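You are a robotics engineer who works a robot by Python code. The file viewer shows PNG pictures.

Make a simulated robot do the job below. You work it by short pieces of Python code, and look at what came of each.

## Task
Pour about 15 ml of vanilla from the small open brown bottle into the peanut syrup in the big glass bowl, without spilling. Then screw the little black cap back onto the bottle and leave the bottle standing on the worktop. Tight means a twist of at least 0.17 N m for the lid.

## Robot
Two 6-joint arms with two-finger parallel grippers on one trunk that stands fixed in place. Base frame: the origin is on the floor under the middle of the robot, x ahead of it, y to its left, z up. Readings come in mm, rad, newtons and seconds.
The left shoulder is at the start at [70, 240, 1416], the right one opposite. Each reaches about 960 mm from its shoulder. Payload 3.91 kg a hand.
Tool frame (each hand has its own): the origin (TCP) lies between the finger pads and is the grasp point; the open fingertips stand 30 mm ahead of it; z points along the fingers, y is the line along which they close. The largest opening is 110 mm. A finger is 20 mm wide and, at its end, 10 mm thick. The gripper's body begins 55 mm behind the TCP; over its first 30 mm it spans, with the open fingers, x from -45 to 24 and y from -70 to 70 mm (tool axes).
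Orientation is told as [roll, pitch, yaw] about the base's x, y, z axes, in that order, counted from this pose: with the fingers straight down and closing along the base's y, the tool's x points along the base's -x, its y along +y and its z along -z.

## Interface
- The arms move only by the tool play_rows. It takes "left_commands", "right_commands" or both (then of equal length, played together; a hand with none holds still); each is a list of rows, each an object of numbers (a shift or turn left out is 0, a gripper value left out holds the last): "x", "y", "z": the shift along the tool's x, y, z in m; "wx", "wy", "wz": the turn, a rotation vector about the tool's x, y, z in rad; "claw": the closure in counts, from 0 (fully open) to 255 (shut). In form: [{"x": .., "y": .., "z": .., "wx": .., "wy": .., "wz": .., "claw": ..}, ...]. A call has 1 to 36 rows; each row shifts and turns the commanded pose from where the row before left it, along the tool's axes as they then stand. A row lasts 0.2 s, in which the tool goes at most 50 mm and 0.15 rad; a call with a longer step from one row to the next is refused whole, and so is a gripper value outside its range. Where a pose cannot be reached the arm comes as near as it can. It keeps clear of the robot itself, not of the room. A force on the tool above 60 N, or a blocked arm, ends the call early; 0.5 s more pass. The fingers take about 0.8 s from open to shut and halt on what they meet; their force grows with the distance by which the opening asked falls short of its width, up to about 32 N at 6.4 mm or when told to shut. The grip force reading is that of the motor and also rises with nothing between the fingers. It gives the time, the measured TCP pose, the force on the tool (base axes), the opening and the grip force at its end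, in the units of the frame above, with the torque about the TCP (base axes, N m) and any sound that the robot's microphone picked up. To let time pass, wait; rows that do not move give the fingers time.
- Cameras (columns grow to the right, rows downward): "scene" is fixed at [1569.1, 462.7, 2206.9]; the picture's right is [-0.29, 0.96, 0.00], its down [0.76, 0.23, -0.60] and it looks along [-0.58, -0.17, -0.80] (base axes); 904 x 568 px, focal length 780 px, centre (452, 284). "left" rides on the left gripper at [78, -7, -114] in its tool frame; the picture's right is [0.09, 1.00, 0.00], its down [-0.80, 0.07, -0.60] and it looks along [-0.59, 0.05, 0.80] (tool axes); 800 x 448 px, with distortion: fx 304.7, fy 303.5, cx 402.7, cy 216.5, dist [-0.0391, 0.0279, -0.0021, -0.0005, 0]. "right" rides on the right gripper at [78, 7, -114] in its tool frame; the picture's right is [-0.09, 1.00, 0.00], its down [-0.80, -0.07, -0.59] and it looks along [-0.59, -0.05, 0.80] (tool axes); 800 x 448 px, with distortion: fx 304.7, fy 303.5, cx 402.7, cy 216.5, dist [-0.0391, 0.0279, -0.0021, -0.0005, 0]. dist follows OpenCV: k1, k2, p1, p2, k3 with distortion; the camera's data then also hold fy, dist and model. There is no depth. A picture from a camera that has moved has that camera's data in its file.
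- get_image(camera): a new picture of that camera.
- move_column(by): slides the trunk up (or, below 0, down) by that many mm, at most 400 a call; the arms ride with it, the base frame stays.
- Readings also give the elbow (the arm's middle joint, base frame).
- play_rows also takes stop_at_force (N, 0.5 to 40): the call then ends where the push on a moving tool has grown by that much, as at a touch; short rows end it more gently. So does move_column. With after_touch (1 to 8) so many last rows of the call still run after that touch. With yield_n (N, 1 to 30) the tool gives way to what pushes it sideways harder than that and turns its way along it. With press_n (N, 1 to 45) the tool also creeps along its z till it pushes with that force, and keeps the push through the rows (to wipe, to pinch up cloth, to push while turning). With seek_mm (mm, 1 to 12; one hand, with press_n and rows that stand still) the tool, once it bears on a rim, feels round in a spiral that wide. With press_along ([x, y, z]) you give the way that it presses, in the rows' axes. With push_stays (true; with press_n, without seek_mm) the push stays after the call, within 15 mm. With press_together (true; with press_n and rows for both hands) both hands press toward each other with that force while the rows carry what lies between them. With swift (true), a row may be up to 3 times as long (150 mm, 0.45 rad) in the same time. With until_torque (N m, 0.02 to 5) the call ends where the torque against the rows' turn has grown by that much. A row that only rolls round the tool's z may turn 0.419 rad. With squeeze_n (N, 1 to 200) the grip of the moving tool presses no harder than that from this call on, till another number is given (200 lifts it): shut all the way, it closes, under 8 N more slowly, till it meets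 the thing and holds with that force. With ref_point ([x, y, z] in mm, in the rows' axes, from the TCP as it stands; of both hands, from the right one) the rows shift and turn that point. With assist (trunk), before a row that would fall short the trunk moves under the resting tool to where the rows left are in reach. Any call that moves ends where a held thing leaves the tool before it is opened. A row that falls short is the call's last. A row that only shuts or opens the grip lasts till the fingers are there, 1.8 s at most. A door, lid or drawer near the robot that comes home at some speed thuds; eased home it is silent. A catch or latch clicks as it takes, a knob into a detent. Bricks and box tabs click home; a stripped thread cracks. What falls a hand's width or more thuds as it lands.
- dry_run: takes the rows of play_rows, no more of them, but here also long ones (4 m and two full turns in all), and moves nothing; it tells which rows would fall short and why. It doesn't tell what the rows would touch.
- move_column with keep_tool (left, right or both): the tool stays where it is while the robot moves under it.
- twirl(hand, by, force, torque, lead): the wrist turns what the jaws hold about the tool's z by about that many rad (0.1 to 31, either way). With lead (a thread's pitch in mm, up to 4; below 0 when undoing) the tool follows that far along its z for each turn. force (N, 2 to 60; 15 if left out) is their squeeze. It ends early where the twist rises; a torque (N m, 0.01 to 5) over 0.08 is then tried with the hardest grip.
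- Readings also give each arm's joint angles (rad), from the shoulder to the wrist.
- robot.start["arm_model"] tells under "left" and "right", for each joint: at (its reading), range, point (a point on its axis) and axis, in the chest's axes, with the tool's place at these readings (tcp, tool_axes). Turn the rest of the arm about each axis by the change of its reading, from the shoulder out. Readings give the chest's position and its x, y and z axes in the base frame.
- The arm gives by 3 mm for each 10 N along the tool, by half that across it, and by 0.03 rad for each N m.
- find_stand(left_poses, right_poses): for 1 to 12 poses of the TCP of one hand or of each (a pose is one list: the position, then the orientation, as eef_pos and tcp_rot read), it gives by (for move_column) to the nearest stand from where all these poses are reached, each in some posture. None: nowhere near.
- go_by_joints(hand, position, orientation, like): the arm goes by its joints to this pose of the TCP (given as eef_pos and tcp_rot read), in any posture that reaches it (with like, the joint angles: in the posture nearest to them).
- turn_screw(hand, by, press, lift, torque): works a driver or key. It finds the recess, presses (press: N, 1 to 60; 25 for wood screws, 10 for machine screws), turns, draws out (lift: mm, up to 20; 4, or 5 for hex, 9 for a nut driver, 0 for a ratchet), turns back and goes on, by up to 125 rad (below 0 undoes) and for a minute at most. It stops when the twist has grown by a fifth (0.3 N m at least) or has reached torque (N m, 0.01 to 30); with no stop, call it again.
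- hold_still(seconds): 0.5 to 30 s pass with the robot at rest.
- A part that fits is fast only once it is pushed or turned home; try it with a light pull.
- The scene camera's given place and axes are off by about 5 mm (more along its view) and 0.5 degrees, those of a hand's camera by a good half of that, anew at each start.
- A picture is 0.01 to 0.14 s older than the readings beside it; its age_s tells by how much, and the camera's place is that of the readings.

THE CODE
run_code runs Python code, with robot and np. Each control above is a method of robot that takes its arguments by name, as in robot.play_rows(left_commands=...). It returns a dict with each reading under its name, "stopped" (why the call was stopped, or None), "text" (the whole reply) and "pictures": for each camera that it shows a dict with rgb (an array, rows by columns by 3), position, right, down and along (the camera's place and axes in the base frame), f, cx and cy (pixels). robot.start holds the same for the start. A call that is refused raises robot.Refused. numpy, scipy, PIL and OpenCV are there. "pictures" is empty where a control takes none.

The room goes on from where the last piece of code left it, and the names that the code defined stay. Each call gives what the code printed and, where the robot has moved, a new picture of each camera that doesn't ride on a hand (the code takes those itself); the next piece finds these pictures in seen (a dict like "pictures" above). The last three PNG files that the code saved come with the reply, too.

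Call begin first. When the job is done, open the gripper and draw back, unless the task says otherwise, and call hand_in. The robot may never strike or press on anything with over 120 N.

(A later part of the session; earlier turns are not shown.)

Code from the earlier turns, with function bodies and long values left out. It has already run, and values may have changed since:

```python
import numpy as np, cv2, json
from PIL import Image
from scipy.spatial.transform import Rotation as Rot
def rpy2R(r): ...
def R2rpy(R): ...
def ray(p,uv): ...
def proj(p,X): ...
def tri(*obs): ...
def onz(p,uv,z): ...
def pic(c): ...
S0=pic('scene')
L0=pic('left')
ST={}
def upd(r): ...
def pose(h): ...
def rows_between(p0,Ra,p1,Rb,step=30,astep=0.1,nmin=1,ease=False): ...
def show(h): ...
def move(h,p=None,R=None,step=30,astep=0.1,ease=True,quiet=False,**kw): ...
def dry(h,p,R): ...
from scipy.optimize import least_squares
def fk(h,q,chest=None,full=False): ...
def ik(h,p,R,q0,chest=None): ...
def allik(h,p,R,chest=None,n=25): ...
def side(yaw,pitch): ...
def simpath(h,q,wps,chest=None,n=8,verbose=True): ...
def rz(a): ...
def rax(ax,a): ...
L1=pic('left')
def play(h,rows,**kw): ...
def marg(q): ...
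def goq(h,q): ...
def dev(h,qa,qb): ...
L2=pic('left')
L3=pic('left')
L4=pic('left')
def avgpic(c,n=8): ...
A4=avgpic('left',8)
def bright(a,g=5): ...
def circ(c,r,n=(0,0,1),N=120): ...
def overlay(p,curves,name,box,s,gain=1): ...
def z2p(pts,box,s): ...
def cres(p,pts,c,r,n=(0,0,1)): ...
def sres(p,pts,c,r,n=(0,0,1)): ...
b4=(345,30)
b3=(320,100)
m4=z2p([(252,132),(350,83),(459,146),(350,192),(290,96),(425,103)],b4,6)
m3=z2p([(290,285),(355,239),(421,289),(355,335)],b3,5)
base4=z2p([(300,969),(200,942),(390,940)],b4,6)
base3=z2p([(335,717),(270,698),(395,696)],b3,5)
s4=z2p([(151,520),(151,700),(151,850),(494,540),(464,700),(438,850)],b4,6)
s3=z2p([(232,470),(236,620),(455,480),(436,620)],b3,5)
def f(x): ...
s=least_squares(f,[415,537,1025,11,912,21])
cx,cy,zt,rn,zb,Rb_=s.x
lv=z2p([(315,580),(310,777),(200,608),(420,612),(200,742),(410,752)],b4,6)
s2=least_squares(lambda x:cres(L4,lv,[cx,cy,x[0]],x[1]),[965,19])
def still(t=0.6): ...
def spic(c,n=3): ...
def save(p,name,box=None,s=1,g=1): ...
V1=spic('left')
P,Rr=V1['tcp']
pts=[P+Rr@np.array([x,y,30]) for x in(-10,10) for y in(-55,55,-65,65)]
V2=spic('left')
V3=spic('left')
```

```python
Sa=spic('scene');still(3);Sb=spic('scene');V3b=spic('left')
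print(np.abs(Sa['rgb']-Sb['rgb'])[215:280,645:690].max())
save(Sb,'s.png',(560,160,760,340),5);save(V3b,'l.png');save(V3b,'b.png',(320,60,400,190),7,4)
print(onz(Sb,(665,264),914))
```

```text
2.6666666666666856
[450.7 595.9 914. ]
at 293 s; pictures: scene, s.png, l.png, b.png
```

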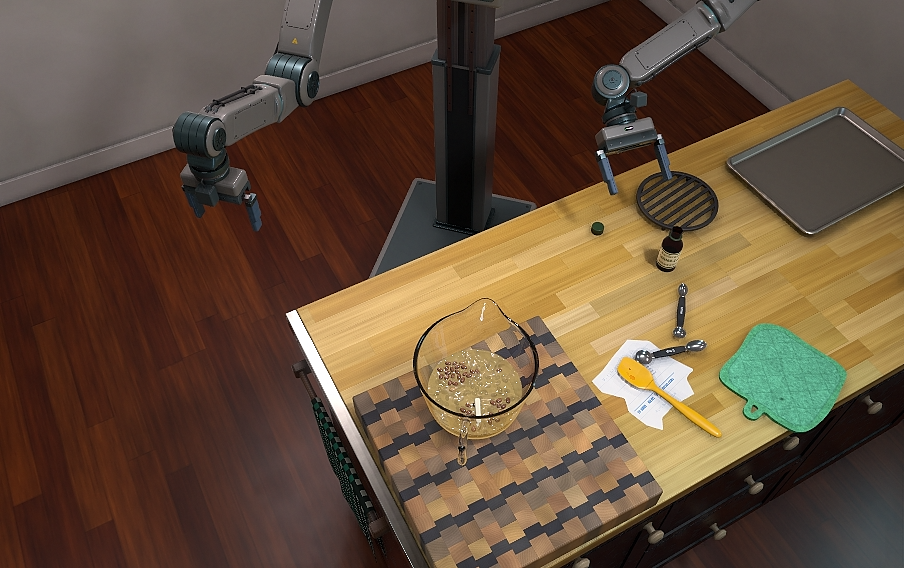

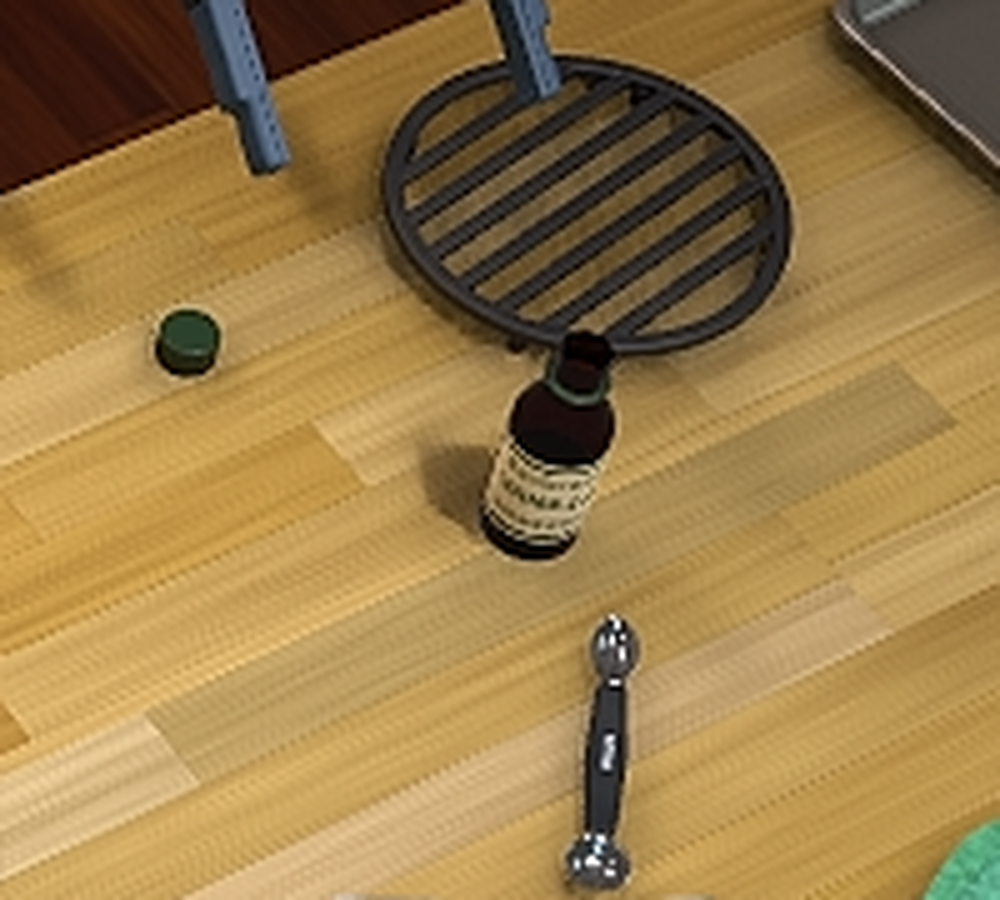

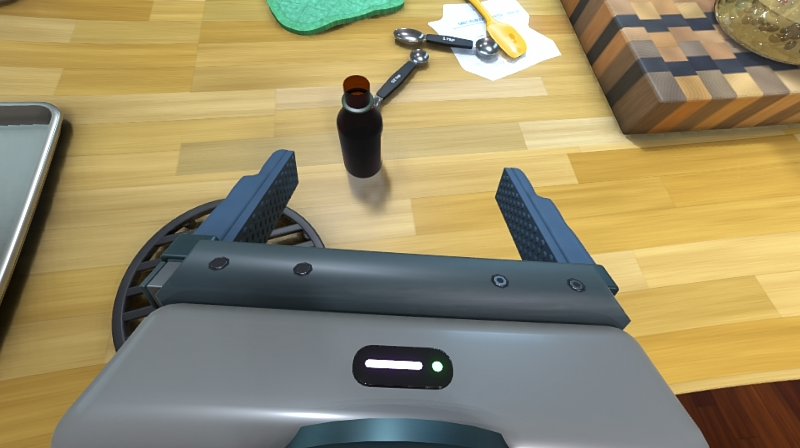

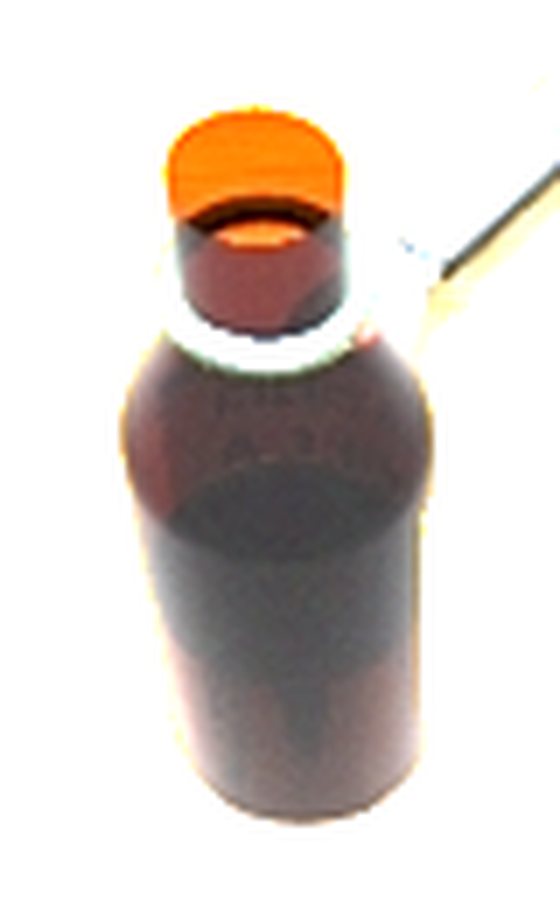

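```python
L0['tcp']=(np.array(robot.start['left_eef_pos']),rpy2R(robot.start['left_tcp_rot']))
def camR(p): return np.stack([p['right'],p['down'],p['along']],1)
for p in (L0,V1,V2,V3,V3b):
    P,Rr=p['tcp'];print((Rr.T@(p['position']-P)).round(1),(Rr.T@camR(p)).T.round(4).tolist())
save(L0,'a.png',(330,0,660,280),4);save(V1,'b.png',(250,0,680,280),3)
```

```text
[  78.5   -5.9 -112.9] [[0.0878, 0.9961, 0.0026], [-0.8001, 0.0721, -0.5954], [-0.5933, 0.0502, 0.8033]]
[  80.5   -7.6 -114. ] [[0.0878, 0.9961, 0.0019], [-0.8022, 0.0718, -0.5926], [-0.5905, 0.0507, 0.8055]]
[  79.4   -8.4 -114.9] [[0.089, 0.9961, 0.0007], [-0.7984, 0.0717, -0.5978], [-0.5956, 0.0527, 0.8017]]
[  78.8   -7.5 -113.5] [[0.0884, 0.9961, -0.0039], [-0.8008, 0.0687, -0.5949], [-0.5923, 0.0557, 0.8037]]
[  78.6   -7.2 -114.3] [[0.0895, 0.996, -0.0012], [-0.8015, 0.0713, -0.5938], [-0.5913, 0.0541, 0.8046]]
at 293 s; pictures: a.png, b.png
```

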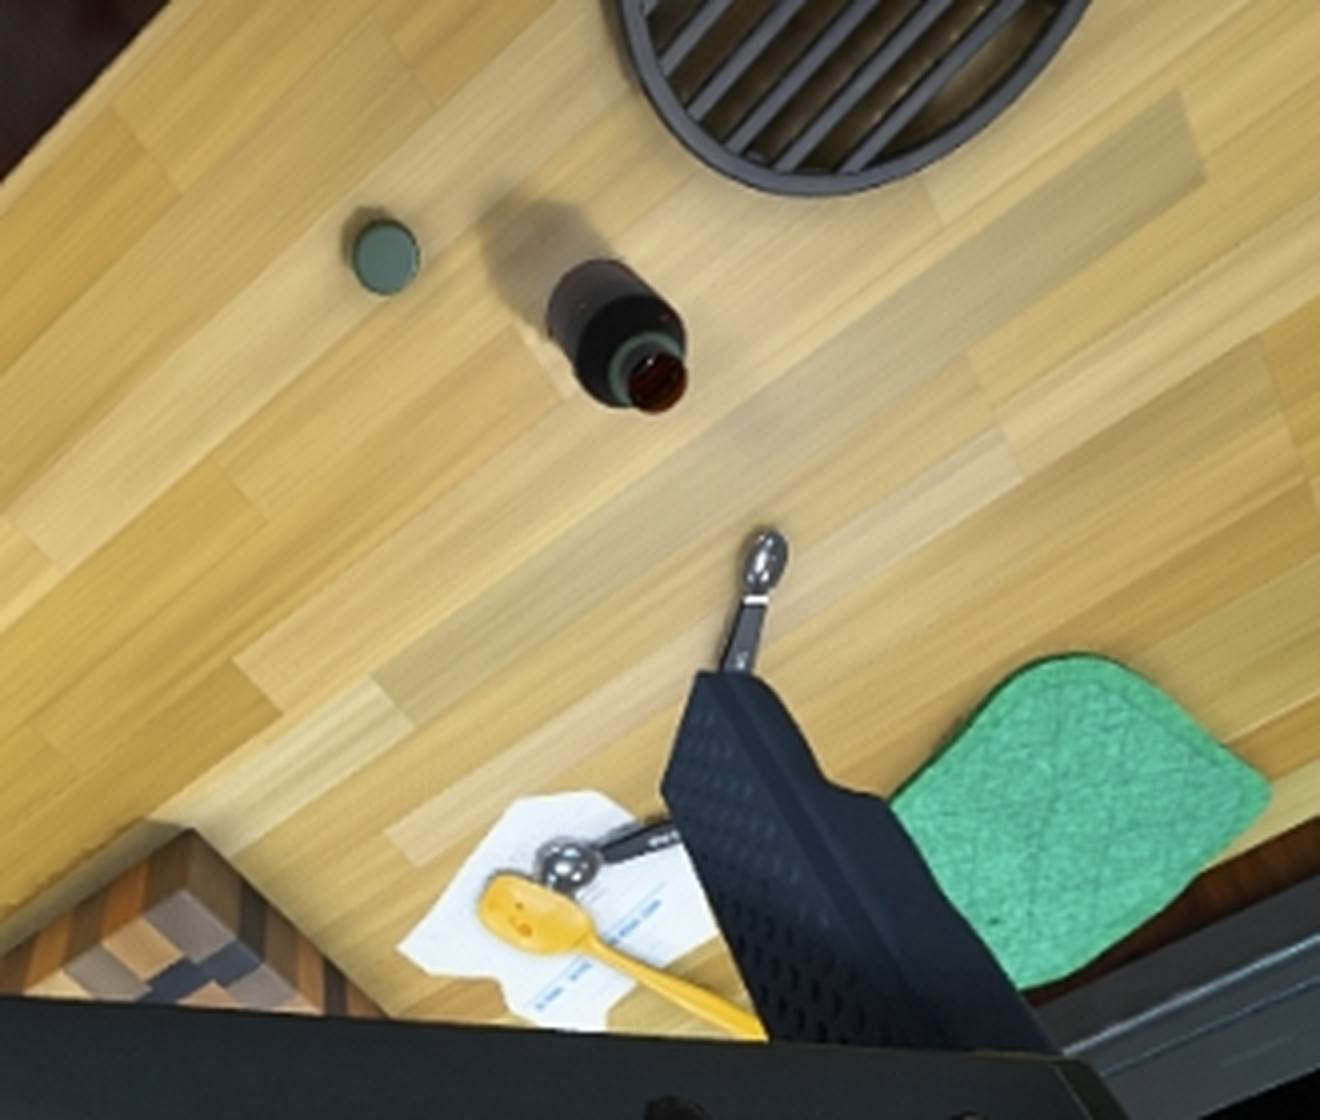

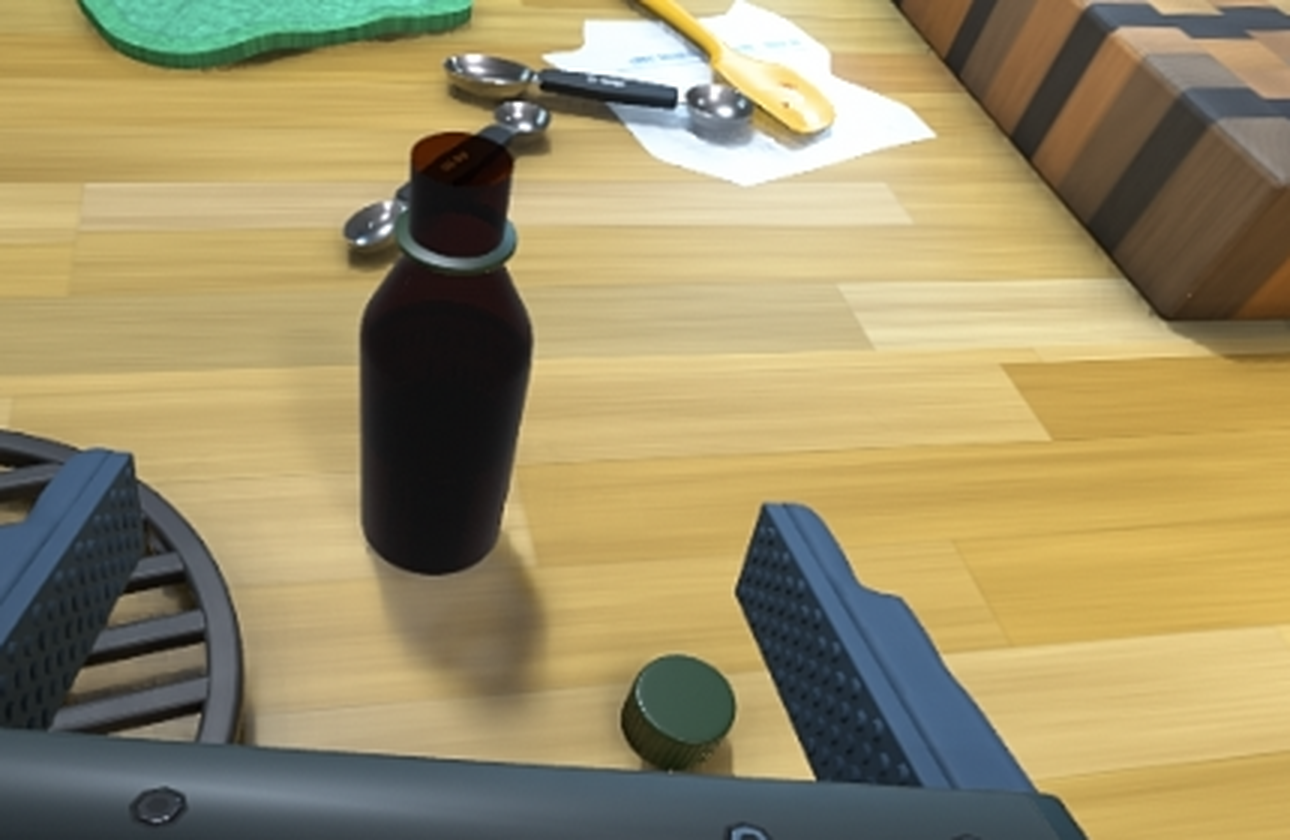

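```python
OB=[(L0,(330,0),4,dict(a=(372,677),b=(415,724),c=(384,832),d=(416,866),e=(234,660),f=(281,710),g=(398,947),h=(513,797),cap=(386,258),mouth=(657,382),j=(568,398),k=(1003,428),l=(1026,476))),
(V1,(250,0),3,dict(a=(875,350),b=(838,285),c=(913,224),d=(883,183),e=(1052,439),f=(1001,364),g=(935,136),h=(747,185),cap=(684,697),mouth=(463,159),k=(80,231),l=(84,184),j=(517,465))),
(V2,(280,20),4,dict(a=(988,457),b=(949,367),c=(1053,277),d=(1023,217),g=(1096,147),h=(849,224),k=(30,303),l=(35,237),mouth=(476,372),cap=(721,910))),
(V3,(280,20),4,dict(a=(990,518),b=(955,409),c=(1070,300),d=(1044,229),h=(853,242),j=(525,714)))]
def corr(p,x):
    q=dict(p);C=camR(p);q['position']=p['position']+C@x[:3];C2=C@Rot.from_rotvec(x[3:6]).as_matrix()
    q['right'],q['down'],q['along']=C2.T;return q
names=sorted(OB[0][3]);X0=[tri(*[(p,z2p(o[n],b,s)) for p,b,s,o in OB if n in o])[0] for n in names]
CT=Rot.from_matrix(np.array([[0.0884,0.9961,0],[-0.8008,0.0711,-0.5947],[-0.5924,0.0526,0.8039]]).T).as_matrix()
TL=dict(position=np.array([78.5,-7,-114.]),right=CT[:,0],down=CT[:,1],along=CT[:,2],**{k:L0[k] for k in('f','fy','cx','cy','dist')})
fing=z2p([(256,125),(273,250),(1098,193),(1061,310)],(230,120),4);fX=np.array([[10,-55,30],[-10,-55,30],[10,55,30],[-10,55,30.]])
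def f(x,w=1):
    r=[x[:3]/3*.5,x[3:6]/.005*.5];X=x[7:].reshape(-1,3)
    for p,b,s,o in OB:
        q=corr(p,x)
        for n in o: r.append(proj(q,X[names.index(n)])[0]-z2p(o[n],b,s))
    r.append([(X[i,2]-x[6])*2 for i,n in enumerate(names) if len(n)==1 and n not in 'gh'])
    r.append(w*(proj(corr(TL,x),fX)-fing).ravel())
    return np.concatenate(r)
for w in (0,.7):
    s=least_squares(f,np.r_[np.zeros(6),912,np.ravel(X0)],args=(w,));X=s.x[7:].reshape(-1,3)
    print(s.x[:7].round(4),'rms',np.sqrt(np.mean(s.fun**2)).round(2),X[names.index('cap')].round(1),X[names.index('mouth')].round(1),(proj(corr(TL,s.x),fX)-fing).round(1).tolist())
CL=s.x[:6].copy();ZT=s.x[6];CAP=X[names.index('cap')].copy();M0=X[names.index('mouth')].copy()
print('new mouth',onz(corr(V3,CL),z2p((307,263),(280,20),4),M0[2]))
```

```text
[ 1.381100e+00  8.467000e-01 -6.151600e+00 -2.100000e-03 -1.900000e-03
  7.000000e-03  9.149009e+02] rms 0.41 [400.2 447.2 929.8] [ 414.1  536.9 1026.9] [[4.4, -0.6], [4.4, 0.9], [-1.7, -2.5], [-1.8, -1.0]]
[ 1.994100e+00 -4.050000e-01 -1.695300e+00 -3.500000e-03 -1.200000e-03
  4.800000e-03  9.130439e+02] rms 0.46 [402.  448.  928.9] [ 415.6  537.1 1024.8] [[0.1, -0.7], [0.5, 1.6], [-0.2, -1.7], [-0.8, 0.4]]
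new mouth [ 455.4  597.7 1024.8]
at 293 s; pictures: none, as the robot has not moved
```

```python
RG=side(39,20);G=np.array([455.4,597.7,958])
simpath('left',np.array(ST['left_joint angles']),[(G-80*RG[:,2],RG),(G,RG),(G+[0,0,100],RG)])
move('left',G-80*RG[:,2],RG,step=20)
V4=corr(spic('left',10),CL)
overlay(V4,[circ([G[0],G[1],1024.8],10.3),circ([G[0],G[1],913],20.6),circ([G[0],G[1],951],19)],'b.png',(340,0,470,200),5,4)
save(V4,'l.png')
```

```text
[397. 550. 985.] [-0.58  0.77  0.    1.99  2.47  0.93  1.64] err 0.0 jump 0.1 elbow [ -74.  527. 1158.]
[455. 598. 958.] [-0.39  0.74  0.    1.76  2.51  0.78  1.58] err 0.0 jump 0.03 elbow [ -27.  517. 1127.]
[ 455.  598. 1058.] [-0.5   1.06  0.    1.99  2.74  1.01  1.67] err 0.0 jump 0.05 elbow [ -10.  598. 1228.]
left t 294.9 pos [397.5, 551.4, 986.4] rot [0.013, 1.218, -2.448] F [-0.5, -0.9, 0.1] T [0.0, 0.01, 0.02] w 109.9 gf 0.1 q [-0.59, 0.789, 0.0, 1.997, 2.47, 0.942, 1.66] stop None
at 296 s; pictures: scene, b.png, l.png
```

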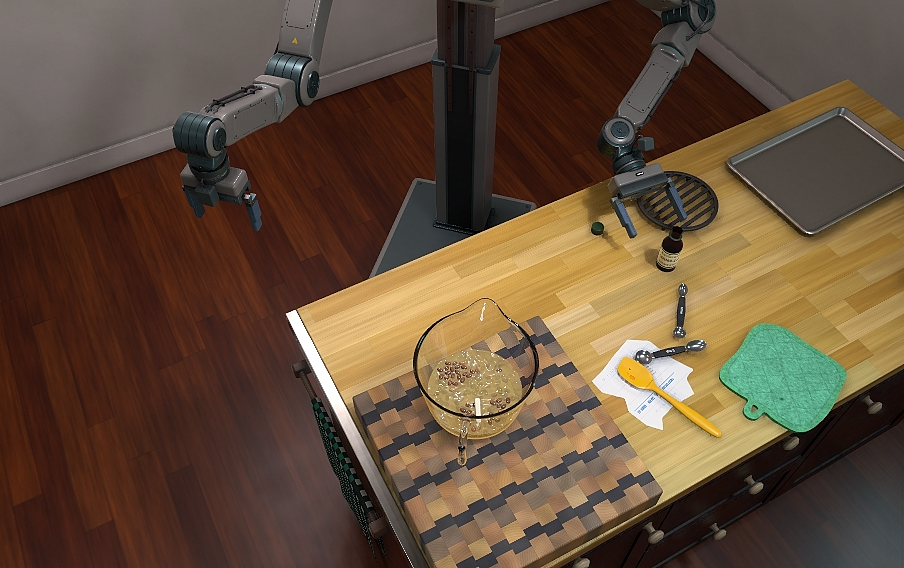

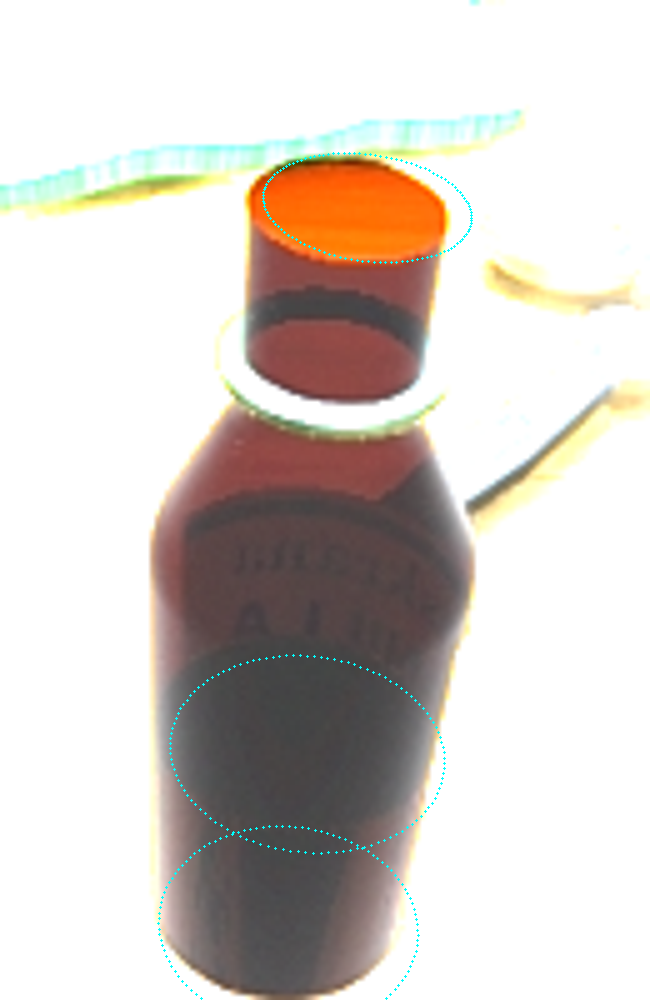

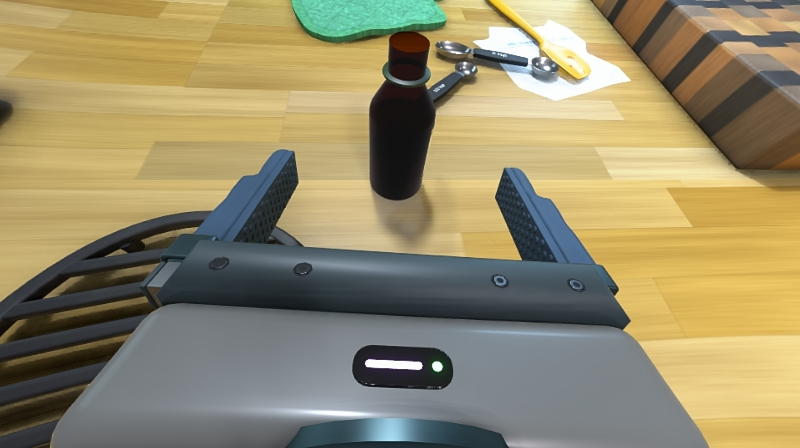

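```python
G=G-1.2*RG[:,1]
move('left',G,RG,step=10,stop_at_force=4)
V5=corr(spic('left',10),CL);show('left')
overlay(V5,[circ([G[0],G[1],1024.8],10),circ([G[0],G[1],958],20.3)],'b.png',(300,0,520,280),4,4)
save(V5,'l.png')
```

```text
left t 299.4 pos [454.8, 598.6, 957.4] rot [0.0, 1.227, -2.461] F [-0.7, -1.2, 0.7] T [0.0, -0.03, -0.02] w 109.9 gf 0.0 q [-0.405, 0.745, 0.0, 1.765, 2.496, 0.784, 1.602] stop None
left t 300.0 pos [454.4, 598.6, 957.1] rot [-0.002, 1.227, -2.461] F [-0.5, -0.4, -0.8] T [-0.03, -0.01, 0.03] w 109.9 gf 0.0 q [-0.405, 0.745, 0.0, 1.763, 2.494, 0.784, 1.602] stop None
at 300 s; pictures: scene, b.png, l.png
```

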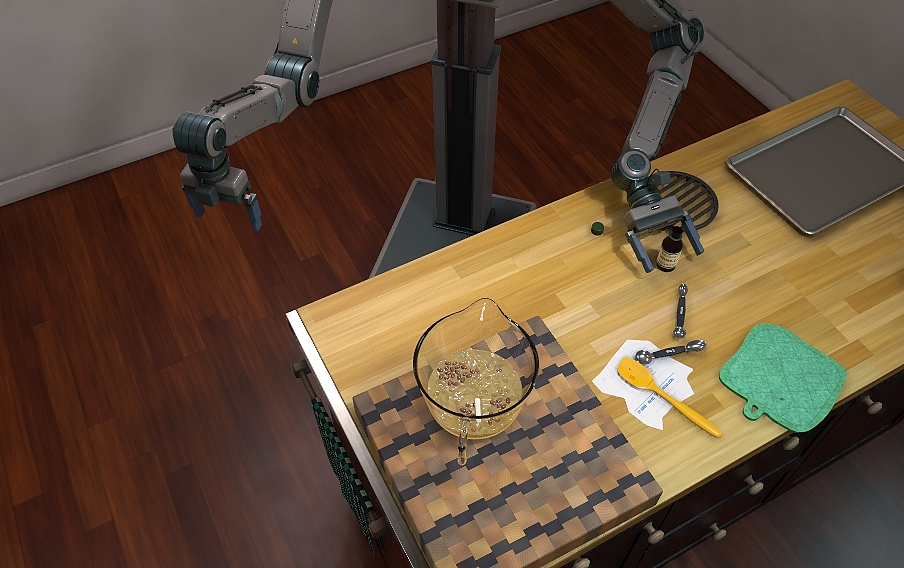

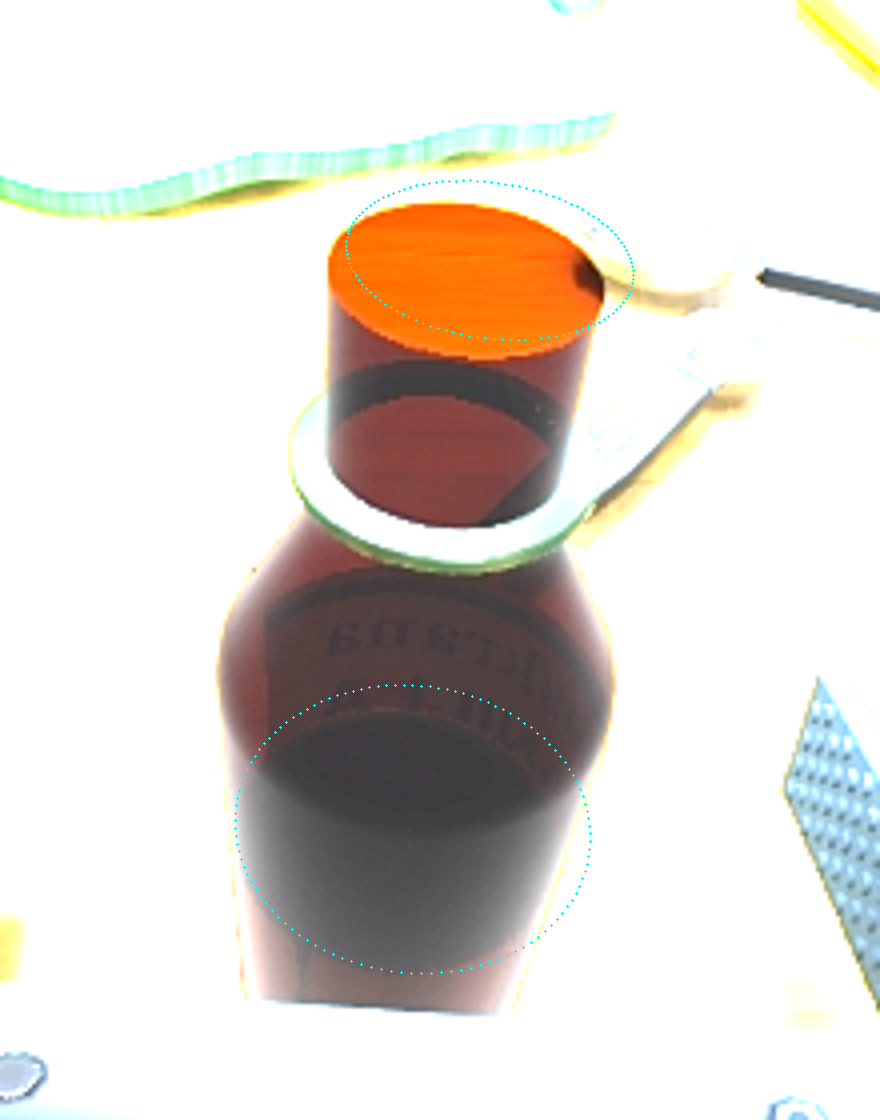

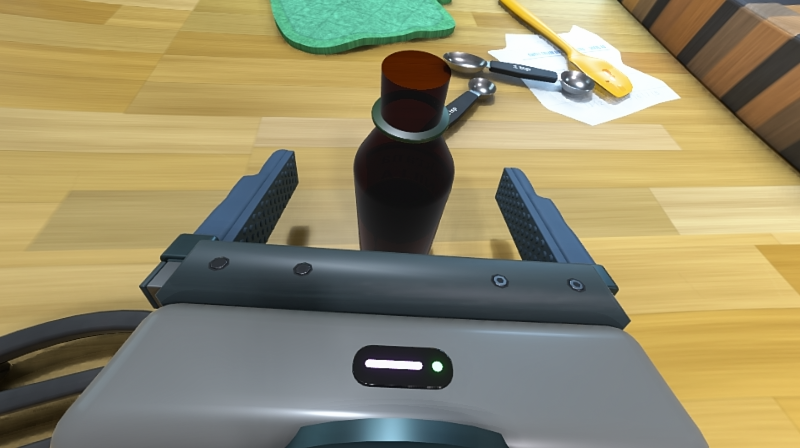

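```python
play('left',[dict(y=-0.001,claw=135)]);still()
play('left',[dict(claw=c) for c in (143,148,152,156,160,164,168,172,178,190,255)],squeeze_n=25);still();show('left')
PG,RGm=pose('left')
V6=corr(spic('left',10),CL)
move('left',PG+[0,0,40],RGm,step=8)
V7=corr(spic('left',20),CL);show('left')
save(V6,'a.png',(300,0,520,280),3,4);save(V7,'b.png',(300,0,520,280),4,4);save(V7,'l.png')
```

```text
left t 305.2 pos [452.6, 600.4, 956.6] rot [-0.008, 1.226, -2.468] F [-1.0, 1.6, 3.2] T [0.0, 0.0, 0.03] w 41.6 gf 19.2 q [-0.407, 0.749, 0.0, 1.766, 2.499, 0.785, 1.6] stop None
left t 307.6 pos [454.1, 599.3, 998.2] rot [-0.003, 1.227, -2.463] F [-0.2, -0.2, -0.8] T [0.02, 0.03, -0.01] w 41.6 gf 19.3 q [-0.447, 0.859, 0.0, 1.868, 2.595, 0.874, 1.607] stop None
left t 308.2 pos [454.1, 599.4, 998.4] rot [-0.005, 1.227, -2.465] F [0.7, -0.6, -2.4] T [0.02, 0.02, 0.04] w 41.6 gf 19.2 q [-0.447, 0.859, 0.0, 1.868, 2.594, 0.876, 1.607] stop None
at 308 s; pictures: scene, a.png, b.png, l.png
```

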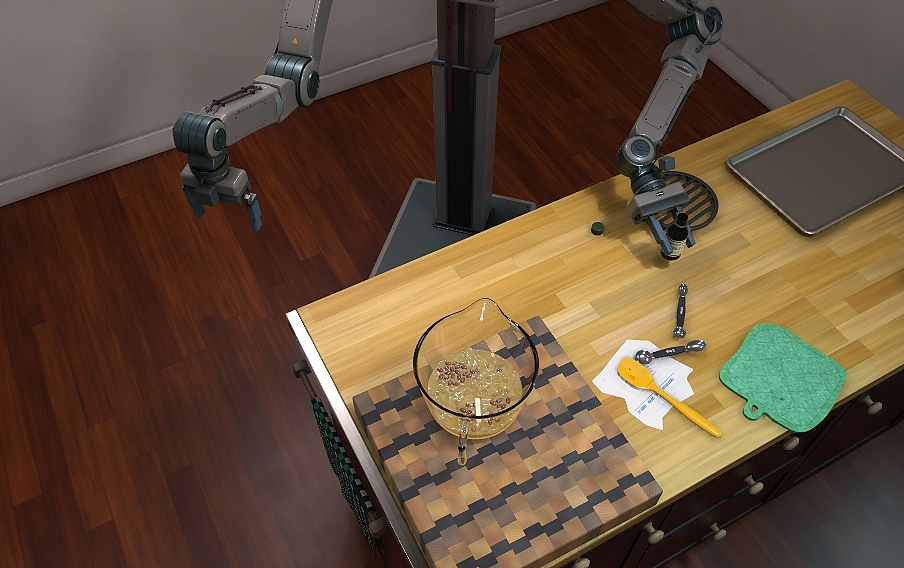

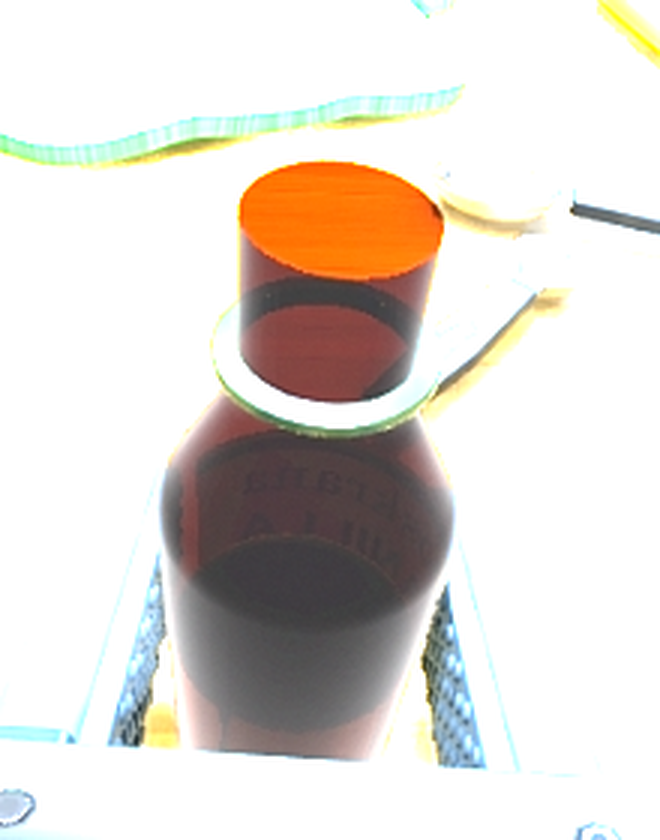

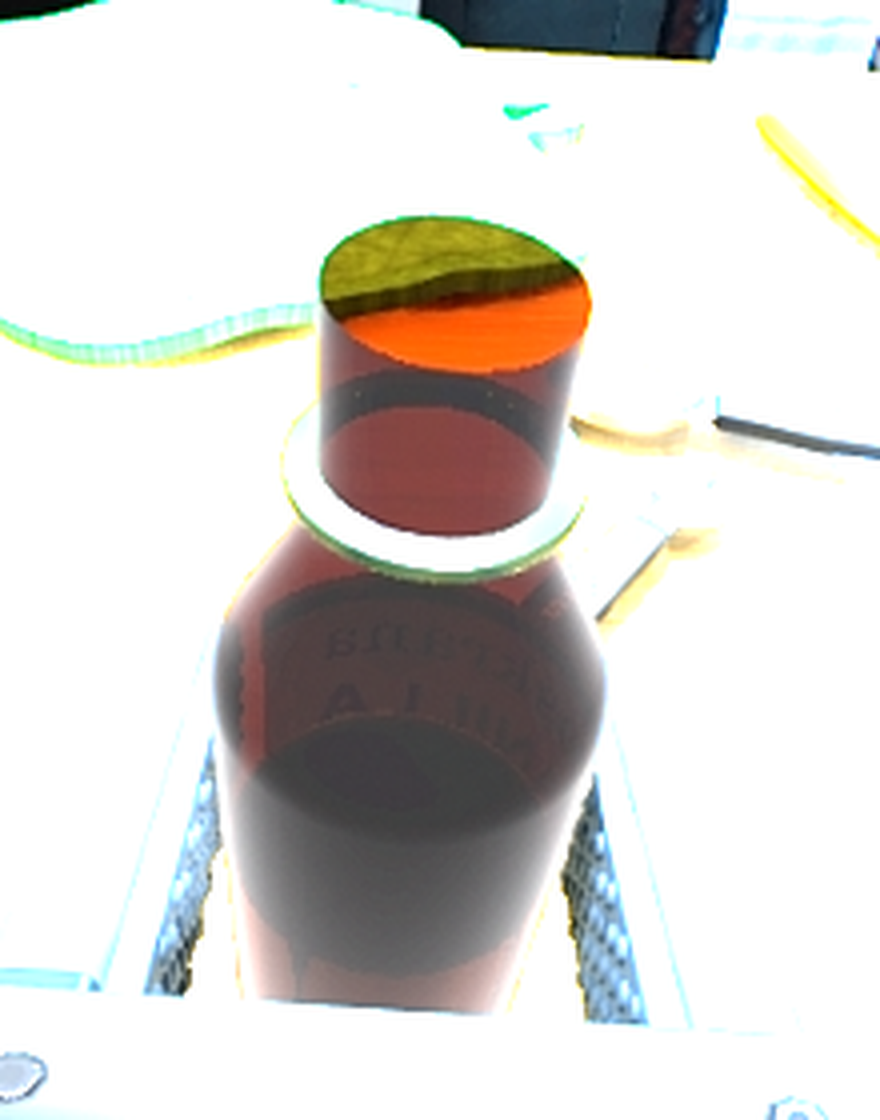

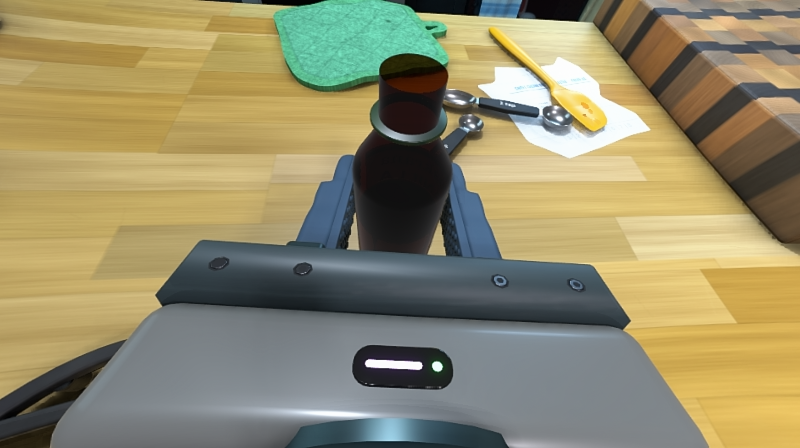

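```python
TLc=corr(TL,CL);TLc['rgb']=V7['rgb']
nb=RGm.T@[0,0,1.];print(nb)
b=(300,0)
mo=z2p([(319,282),(435,215),(592,305),(485,373),(380,357),(530,238)],b,4)
si=z2p([(221,740),(232,880),(243,990),(590,770),(552,890),(505,1005)],b,4)
sh=z2p([(400,842),(300,818),(520,820)],b,4)
lv0=z2p([(400,716),(300,738),(500,754),(400,976),(300,948),(480,955)],b,4)
ri=z2p([(450,537),(360,513),(520,520)],b,4)
def f(x):
    c=np.array([0,x[0],x[1]]);
    return np.r_[cres(TLc,mo,c+nb*x[2],x[3],nb),sres(TLc,si,c,21,nb),cres(TLc,sh,c+nb*x[4],21,nb),cres(TLc,lv0,c+nb*x[5],x[6],nb),cres(TLc,ri,c+nb*x[7],x[3],nb)]
s=least_squares(f,[0,0,67,10,25,-5,19,50]);print(s.x.round(2),s.fun.round(1))
BX=s.x.copy();cB=np.array([0,BX[0],BX[1]])
overlay(TLc,[circ(cB+nb*BX[2],BX[3],nb),circ(cB+nb*BX[4],21,nb),circ(cB+nb*BX[5],BX[6],nb),circ(cB+nb*BX[7],BX[3],nb)],'b.png',(300,0,520,280),4,4)
```

```text
[ 0.94114431 -0.00270401 -0.33799418]
[  0.27   9.76  63.73  10.83  17.31 -11.42  20.41  48.27] [-0.2  0.2  0.  -0.1  0.2 -0.2 -0.1  0.1 -0.2  0.4  0.5 -0.9 -0.2  0.5
 -0.3  0.1 -0.2  0.1  0.1  0.1 -0.2  0.1 -0.1 -0. ]
at 308 s; pictures: b.png
```

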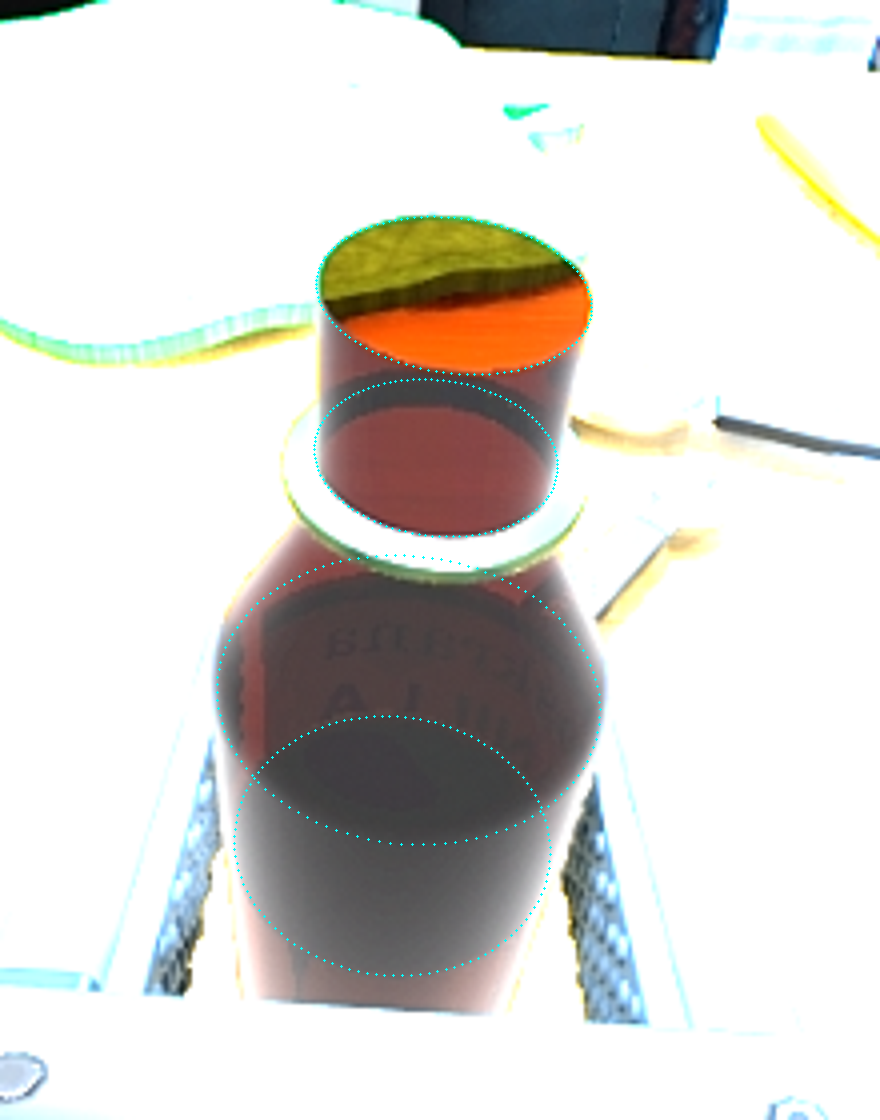

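```python
def f(x):
    c=np.array([0,x[0],x[1]]);
    return np.r_[cres(TLc,mo,c+nb*x[2],x[3],nb),sres(TLc,si,c,x[8],nb),cres(TLc,sh,c+nb*x[4],x[8]*1.02,nb),cres(TLc,lv0,c+nb*x[5],x[6],nb),cres(TLc,ri,c+nb*x[7],x[3],nb),(x[1]-2.5)*.5]
s=least_squares(f,[0,0,67,10,25,-5,19,50,20]);print(s.x.round(2),s.fun.round(1))
BX=s.x.copy();cB=np.array([0,BX[0],BX[1]])
base=913-PG[2]-cB@(RGm.T@[0,0,1]);print('base',base,'level over base',BX[5]-base,'top',BX[2]-base,'shoulder',BX[4]-base)
def vol(t,rb=19.3,rn=9.3,H=111,h0=3):
    hs=np.arange(h0,H,.25)+.125;r=np.interp(hs,[0,66,73,92,200],[rb,rb,rb-1,rn,rn]);t=np.radians(t)
    # height = h cos t + u sin t ; lip at u=-rn
    u=((H-hs)*np.cos(t)-rn*np.sin(t))/max(np.sin(t),1e-6);a=np.clip(u/r,-1,1)
    return (r*r*(np.pi-np.arccos(a)+a*np.sqrt(1-a*a))).sum()*.25/1000
for t in range(70,100,2): print(t,round(vol(t),1),round(vol(t,rn=8),1))
```

```text
[-0.13  2.43 65.36 10.01 23.07 -4.07 18.85 51.07 19.38] [-0.2  0.2  0.  -0.1  0.2 -0.1 -0.   0.1 -0.1  0.4  0.5 -0.8 -0.1  0.4
 -0.3  0.1 -0.2  0.1  0.1  0.  -0.1  0.1 -0.1 -0.  -0. ]
base -42.779779528370725 level over base 38.712206247585314 top 108.13515308540325 shoulder 65.85352143670852
70 82.1 83.6
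72 78.5 80.4
74 74.0 76.5
76 68.2 71.3
78 61.5 64.9
80 54.2 57.8
82 46.8 50.5
84 39.3 43.1
86 31.9 35.7
88 24.8 28.4
90 18.1 21.5
92 12.0 15.1
94 6.8 9.5
96 3.0 4.9
98 1.2 2.3
at 308 s; pictures: none, as the robot has not moved
```

```python
def Rup(yaw):  # hand orientation that keeps the bottle upright
    z=RGm[:,2];return rz(yaw-np.degrees(np.arctan2(z[1],z[0])))@RGm
simpath('left',np.array(ST['left_joint angles']),[([490,570,1080],Rup(39)),([590,470,1160],Rup(39)),([660,400,1230],Rup(39)),([700,330,1250],Rup(33))])
move('left',[490,570,1080],Rup(39),step=15)
move('left',[590,470,1160],Rup(39),step=15)
V8=corr(spic('left'),CL);save(V8,'l.png',(400,0,800,280),3)
```

```text
[ 490.  570. 1080.] [-0.33  0.92  0.    2.02  2.8   1.05  1.41] err 0.0 jump 0.03 elbow [   8.  566. 1172.]
[ 590.  470. 1160.] [0.14 0.45 0.   2.03 2.77 1.25 0.79] err 0.0 jump 0.09 elbow [ 140.  419. 1052.]
[ 660.  400. 1230.] [0.42 0.16 0.   1.94 2.61 1.33 0.52] err 0.0 jump 0.04 elbow [ 253.  305. 1053.]
[ 700.  330. 1250.] [ 0.51 -0.03  0.    1.87  2.55  1.26  0.39] err 0.0 jump 0.02 elbow [ 287.  230. 1067.]
left t 310.7 pos [489.2, 569.8, 1079.9] rot [-0.003, 1.227, -2.463] F [0.6, 1.1, -0.9] T [0.01, 0.0, -0.03] w 41.6 gf 18.9 q [-0.344, 0.93, 0.0, 2.03, 2.791, 1.059, 1.435] stop None
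left t 313.6 pos [590.1, 469.1, 1159.2] rot [-0.004, 1.225, -2.469] F [-0.5, 0.0, -1.2] T [-0.01, -0.03, -0.03] w 41.6 gf 19.9 q [0.126, 0.461, 0.0, 2.047, 2.779, 1.251, 0.794] stop None
at 314 s; pictures: scene, l.png
```

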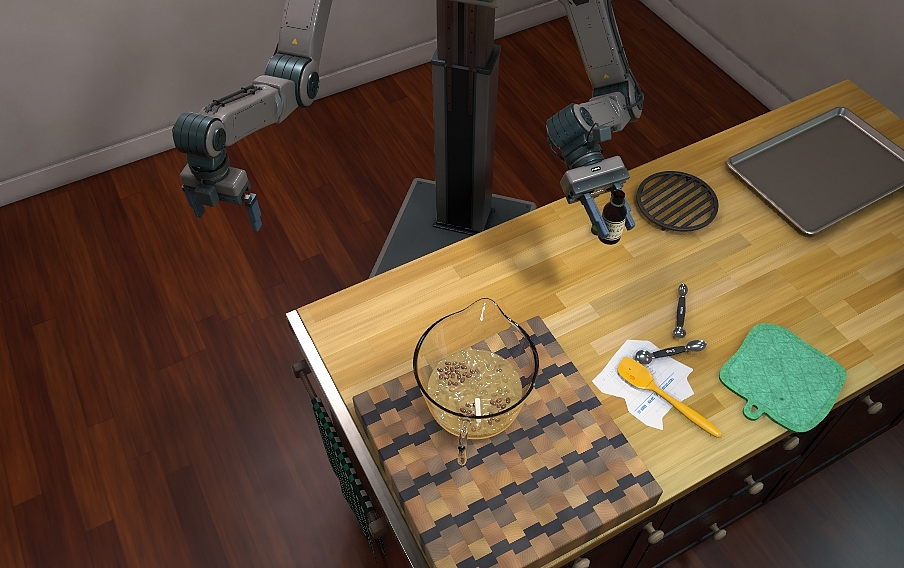

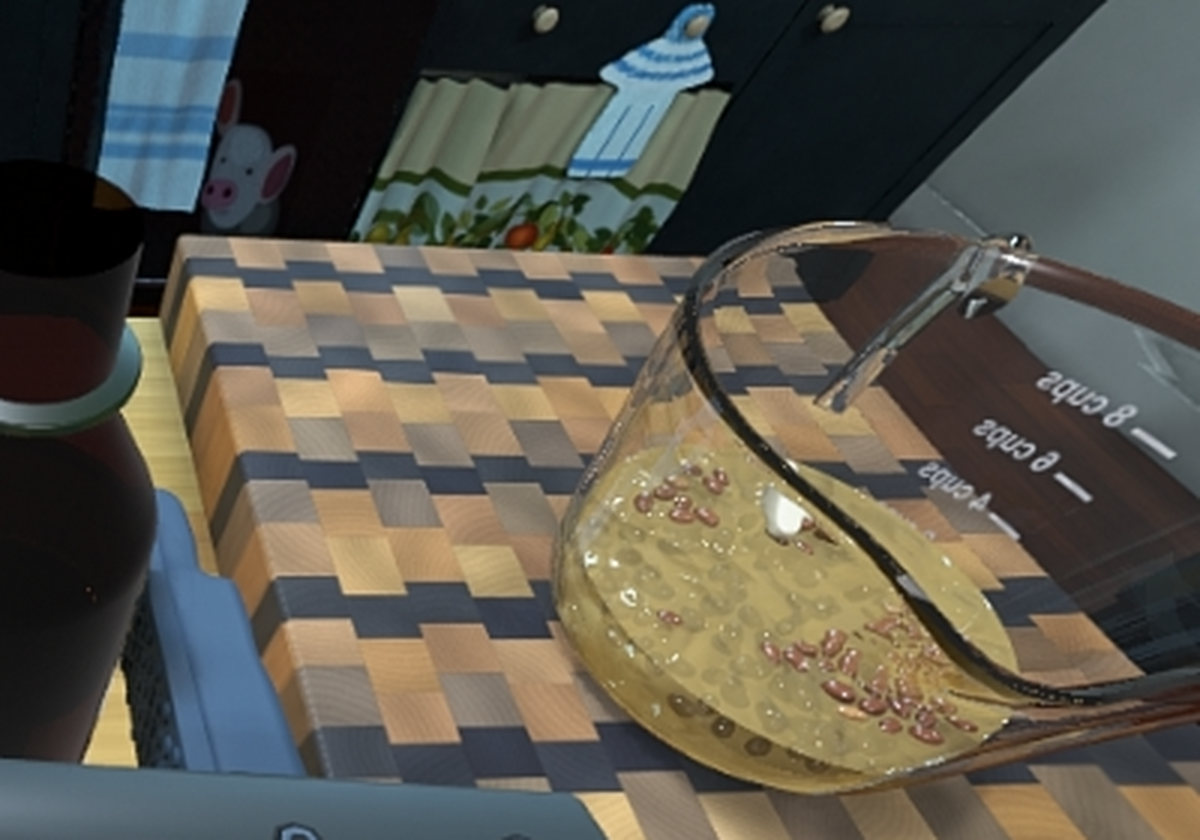

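```python
rl=z2p([(686,330),(705,270),(760,236),(850,227),(950,243),(1100,280),(1190,312),(720,400),(790,472)],(400,0),3)
rs=z2p([(140,380),(160,290),(210,218),(160,470),(240,545),(380,587),(520,553),(600,480),(628,380),(610,295),(560,228)],(380,270),4)
s=least_squares(lambda x:np.r_[cres(V8,rl,x[:3],x[3]),cres(S0,rs,x[:3],x[3])],[910,305,1120,100]);print(s.x.round(1),s.fun.round(1))
BW=s.x.copy()
print('board top',tri((V8,z2p((180,237),(400,0),3)),(S0,(662,490))))
print('white thing',tri((V8,z2p((775,490),(400,0),3)),(S0,z2p((390,516),(380,270),4))))
overlay(V8,[circ(BW[:3],BW[3],N=300)],'l.png',(400,0,800,280),3)
```

```text
[ 908.5  304.5 1100.   102.8] [ 3.6  2.2  2.2  1.6 -2.1 -0.1  1.   1.7 -1.4 -1.  -1.3  1.6  1.9 -0.3
 -0.7 -1.7 -1.8 -2.8 -1.8 -0.8]
board top (array([982.4, 648.3, 970.9]), [0.2, 0.2])
white thing (array([ 937.5,  324.6, 1025.5]), [8.6, 8.6])
at 314 s; pictures: l.png
```

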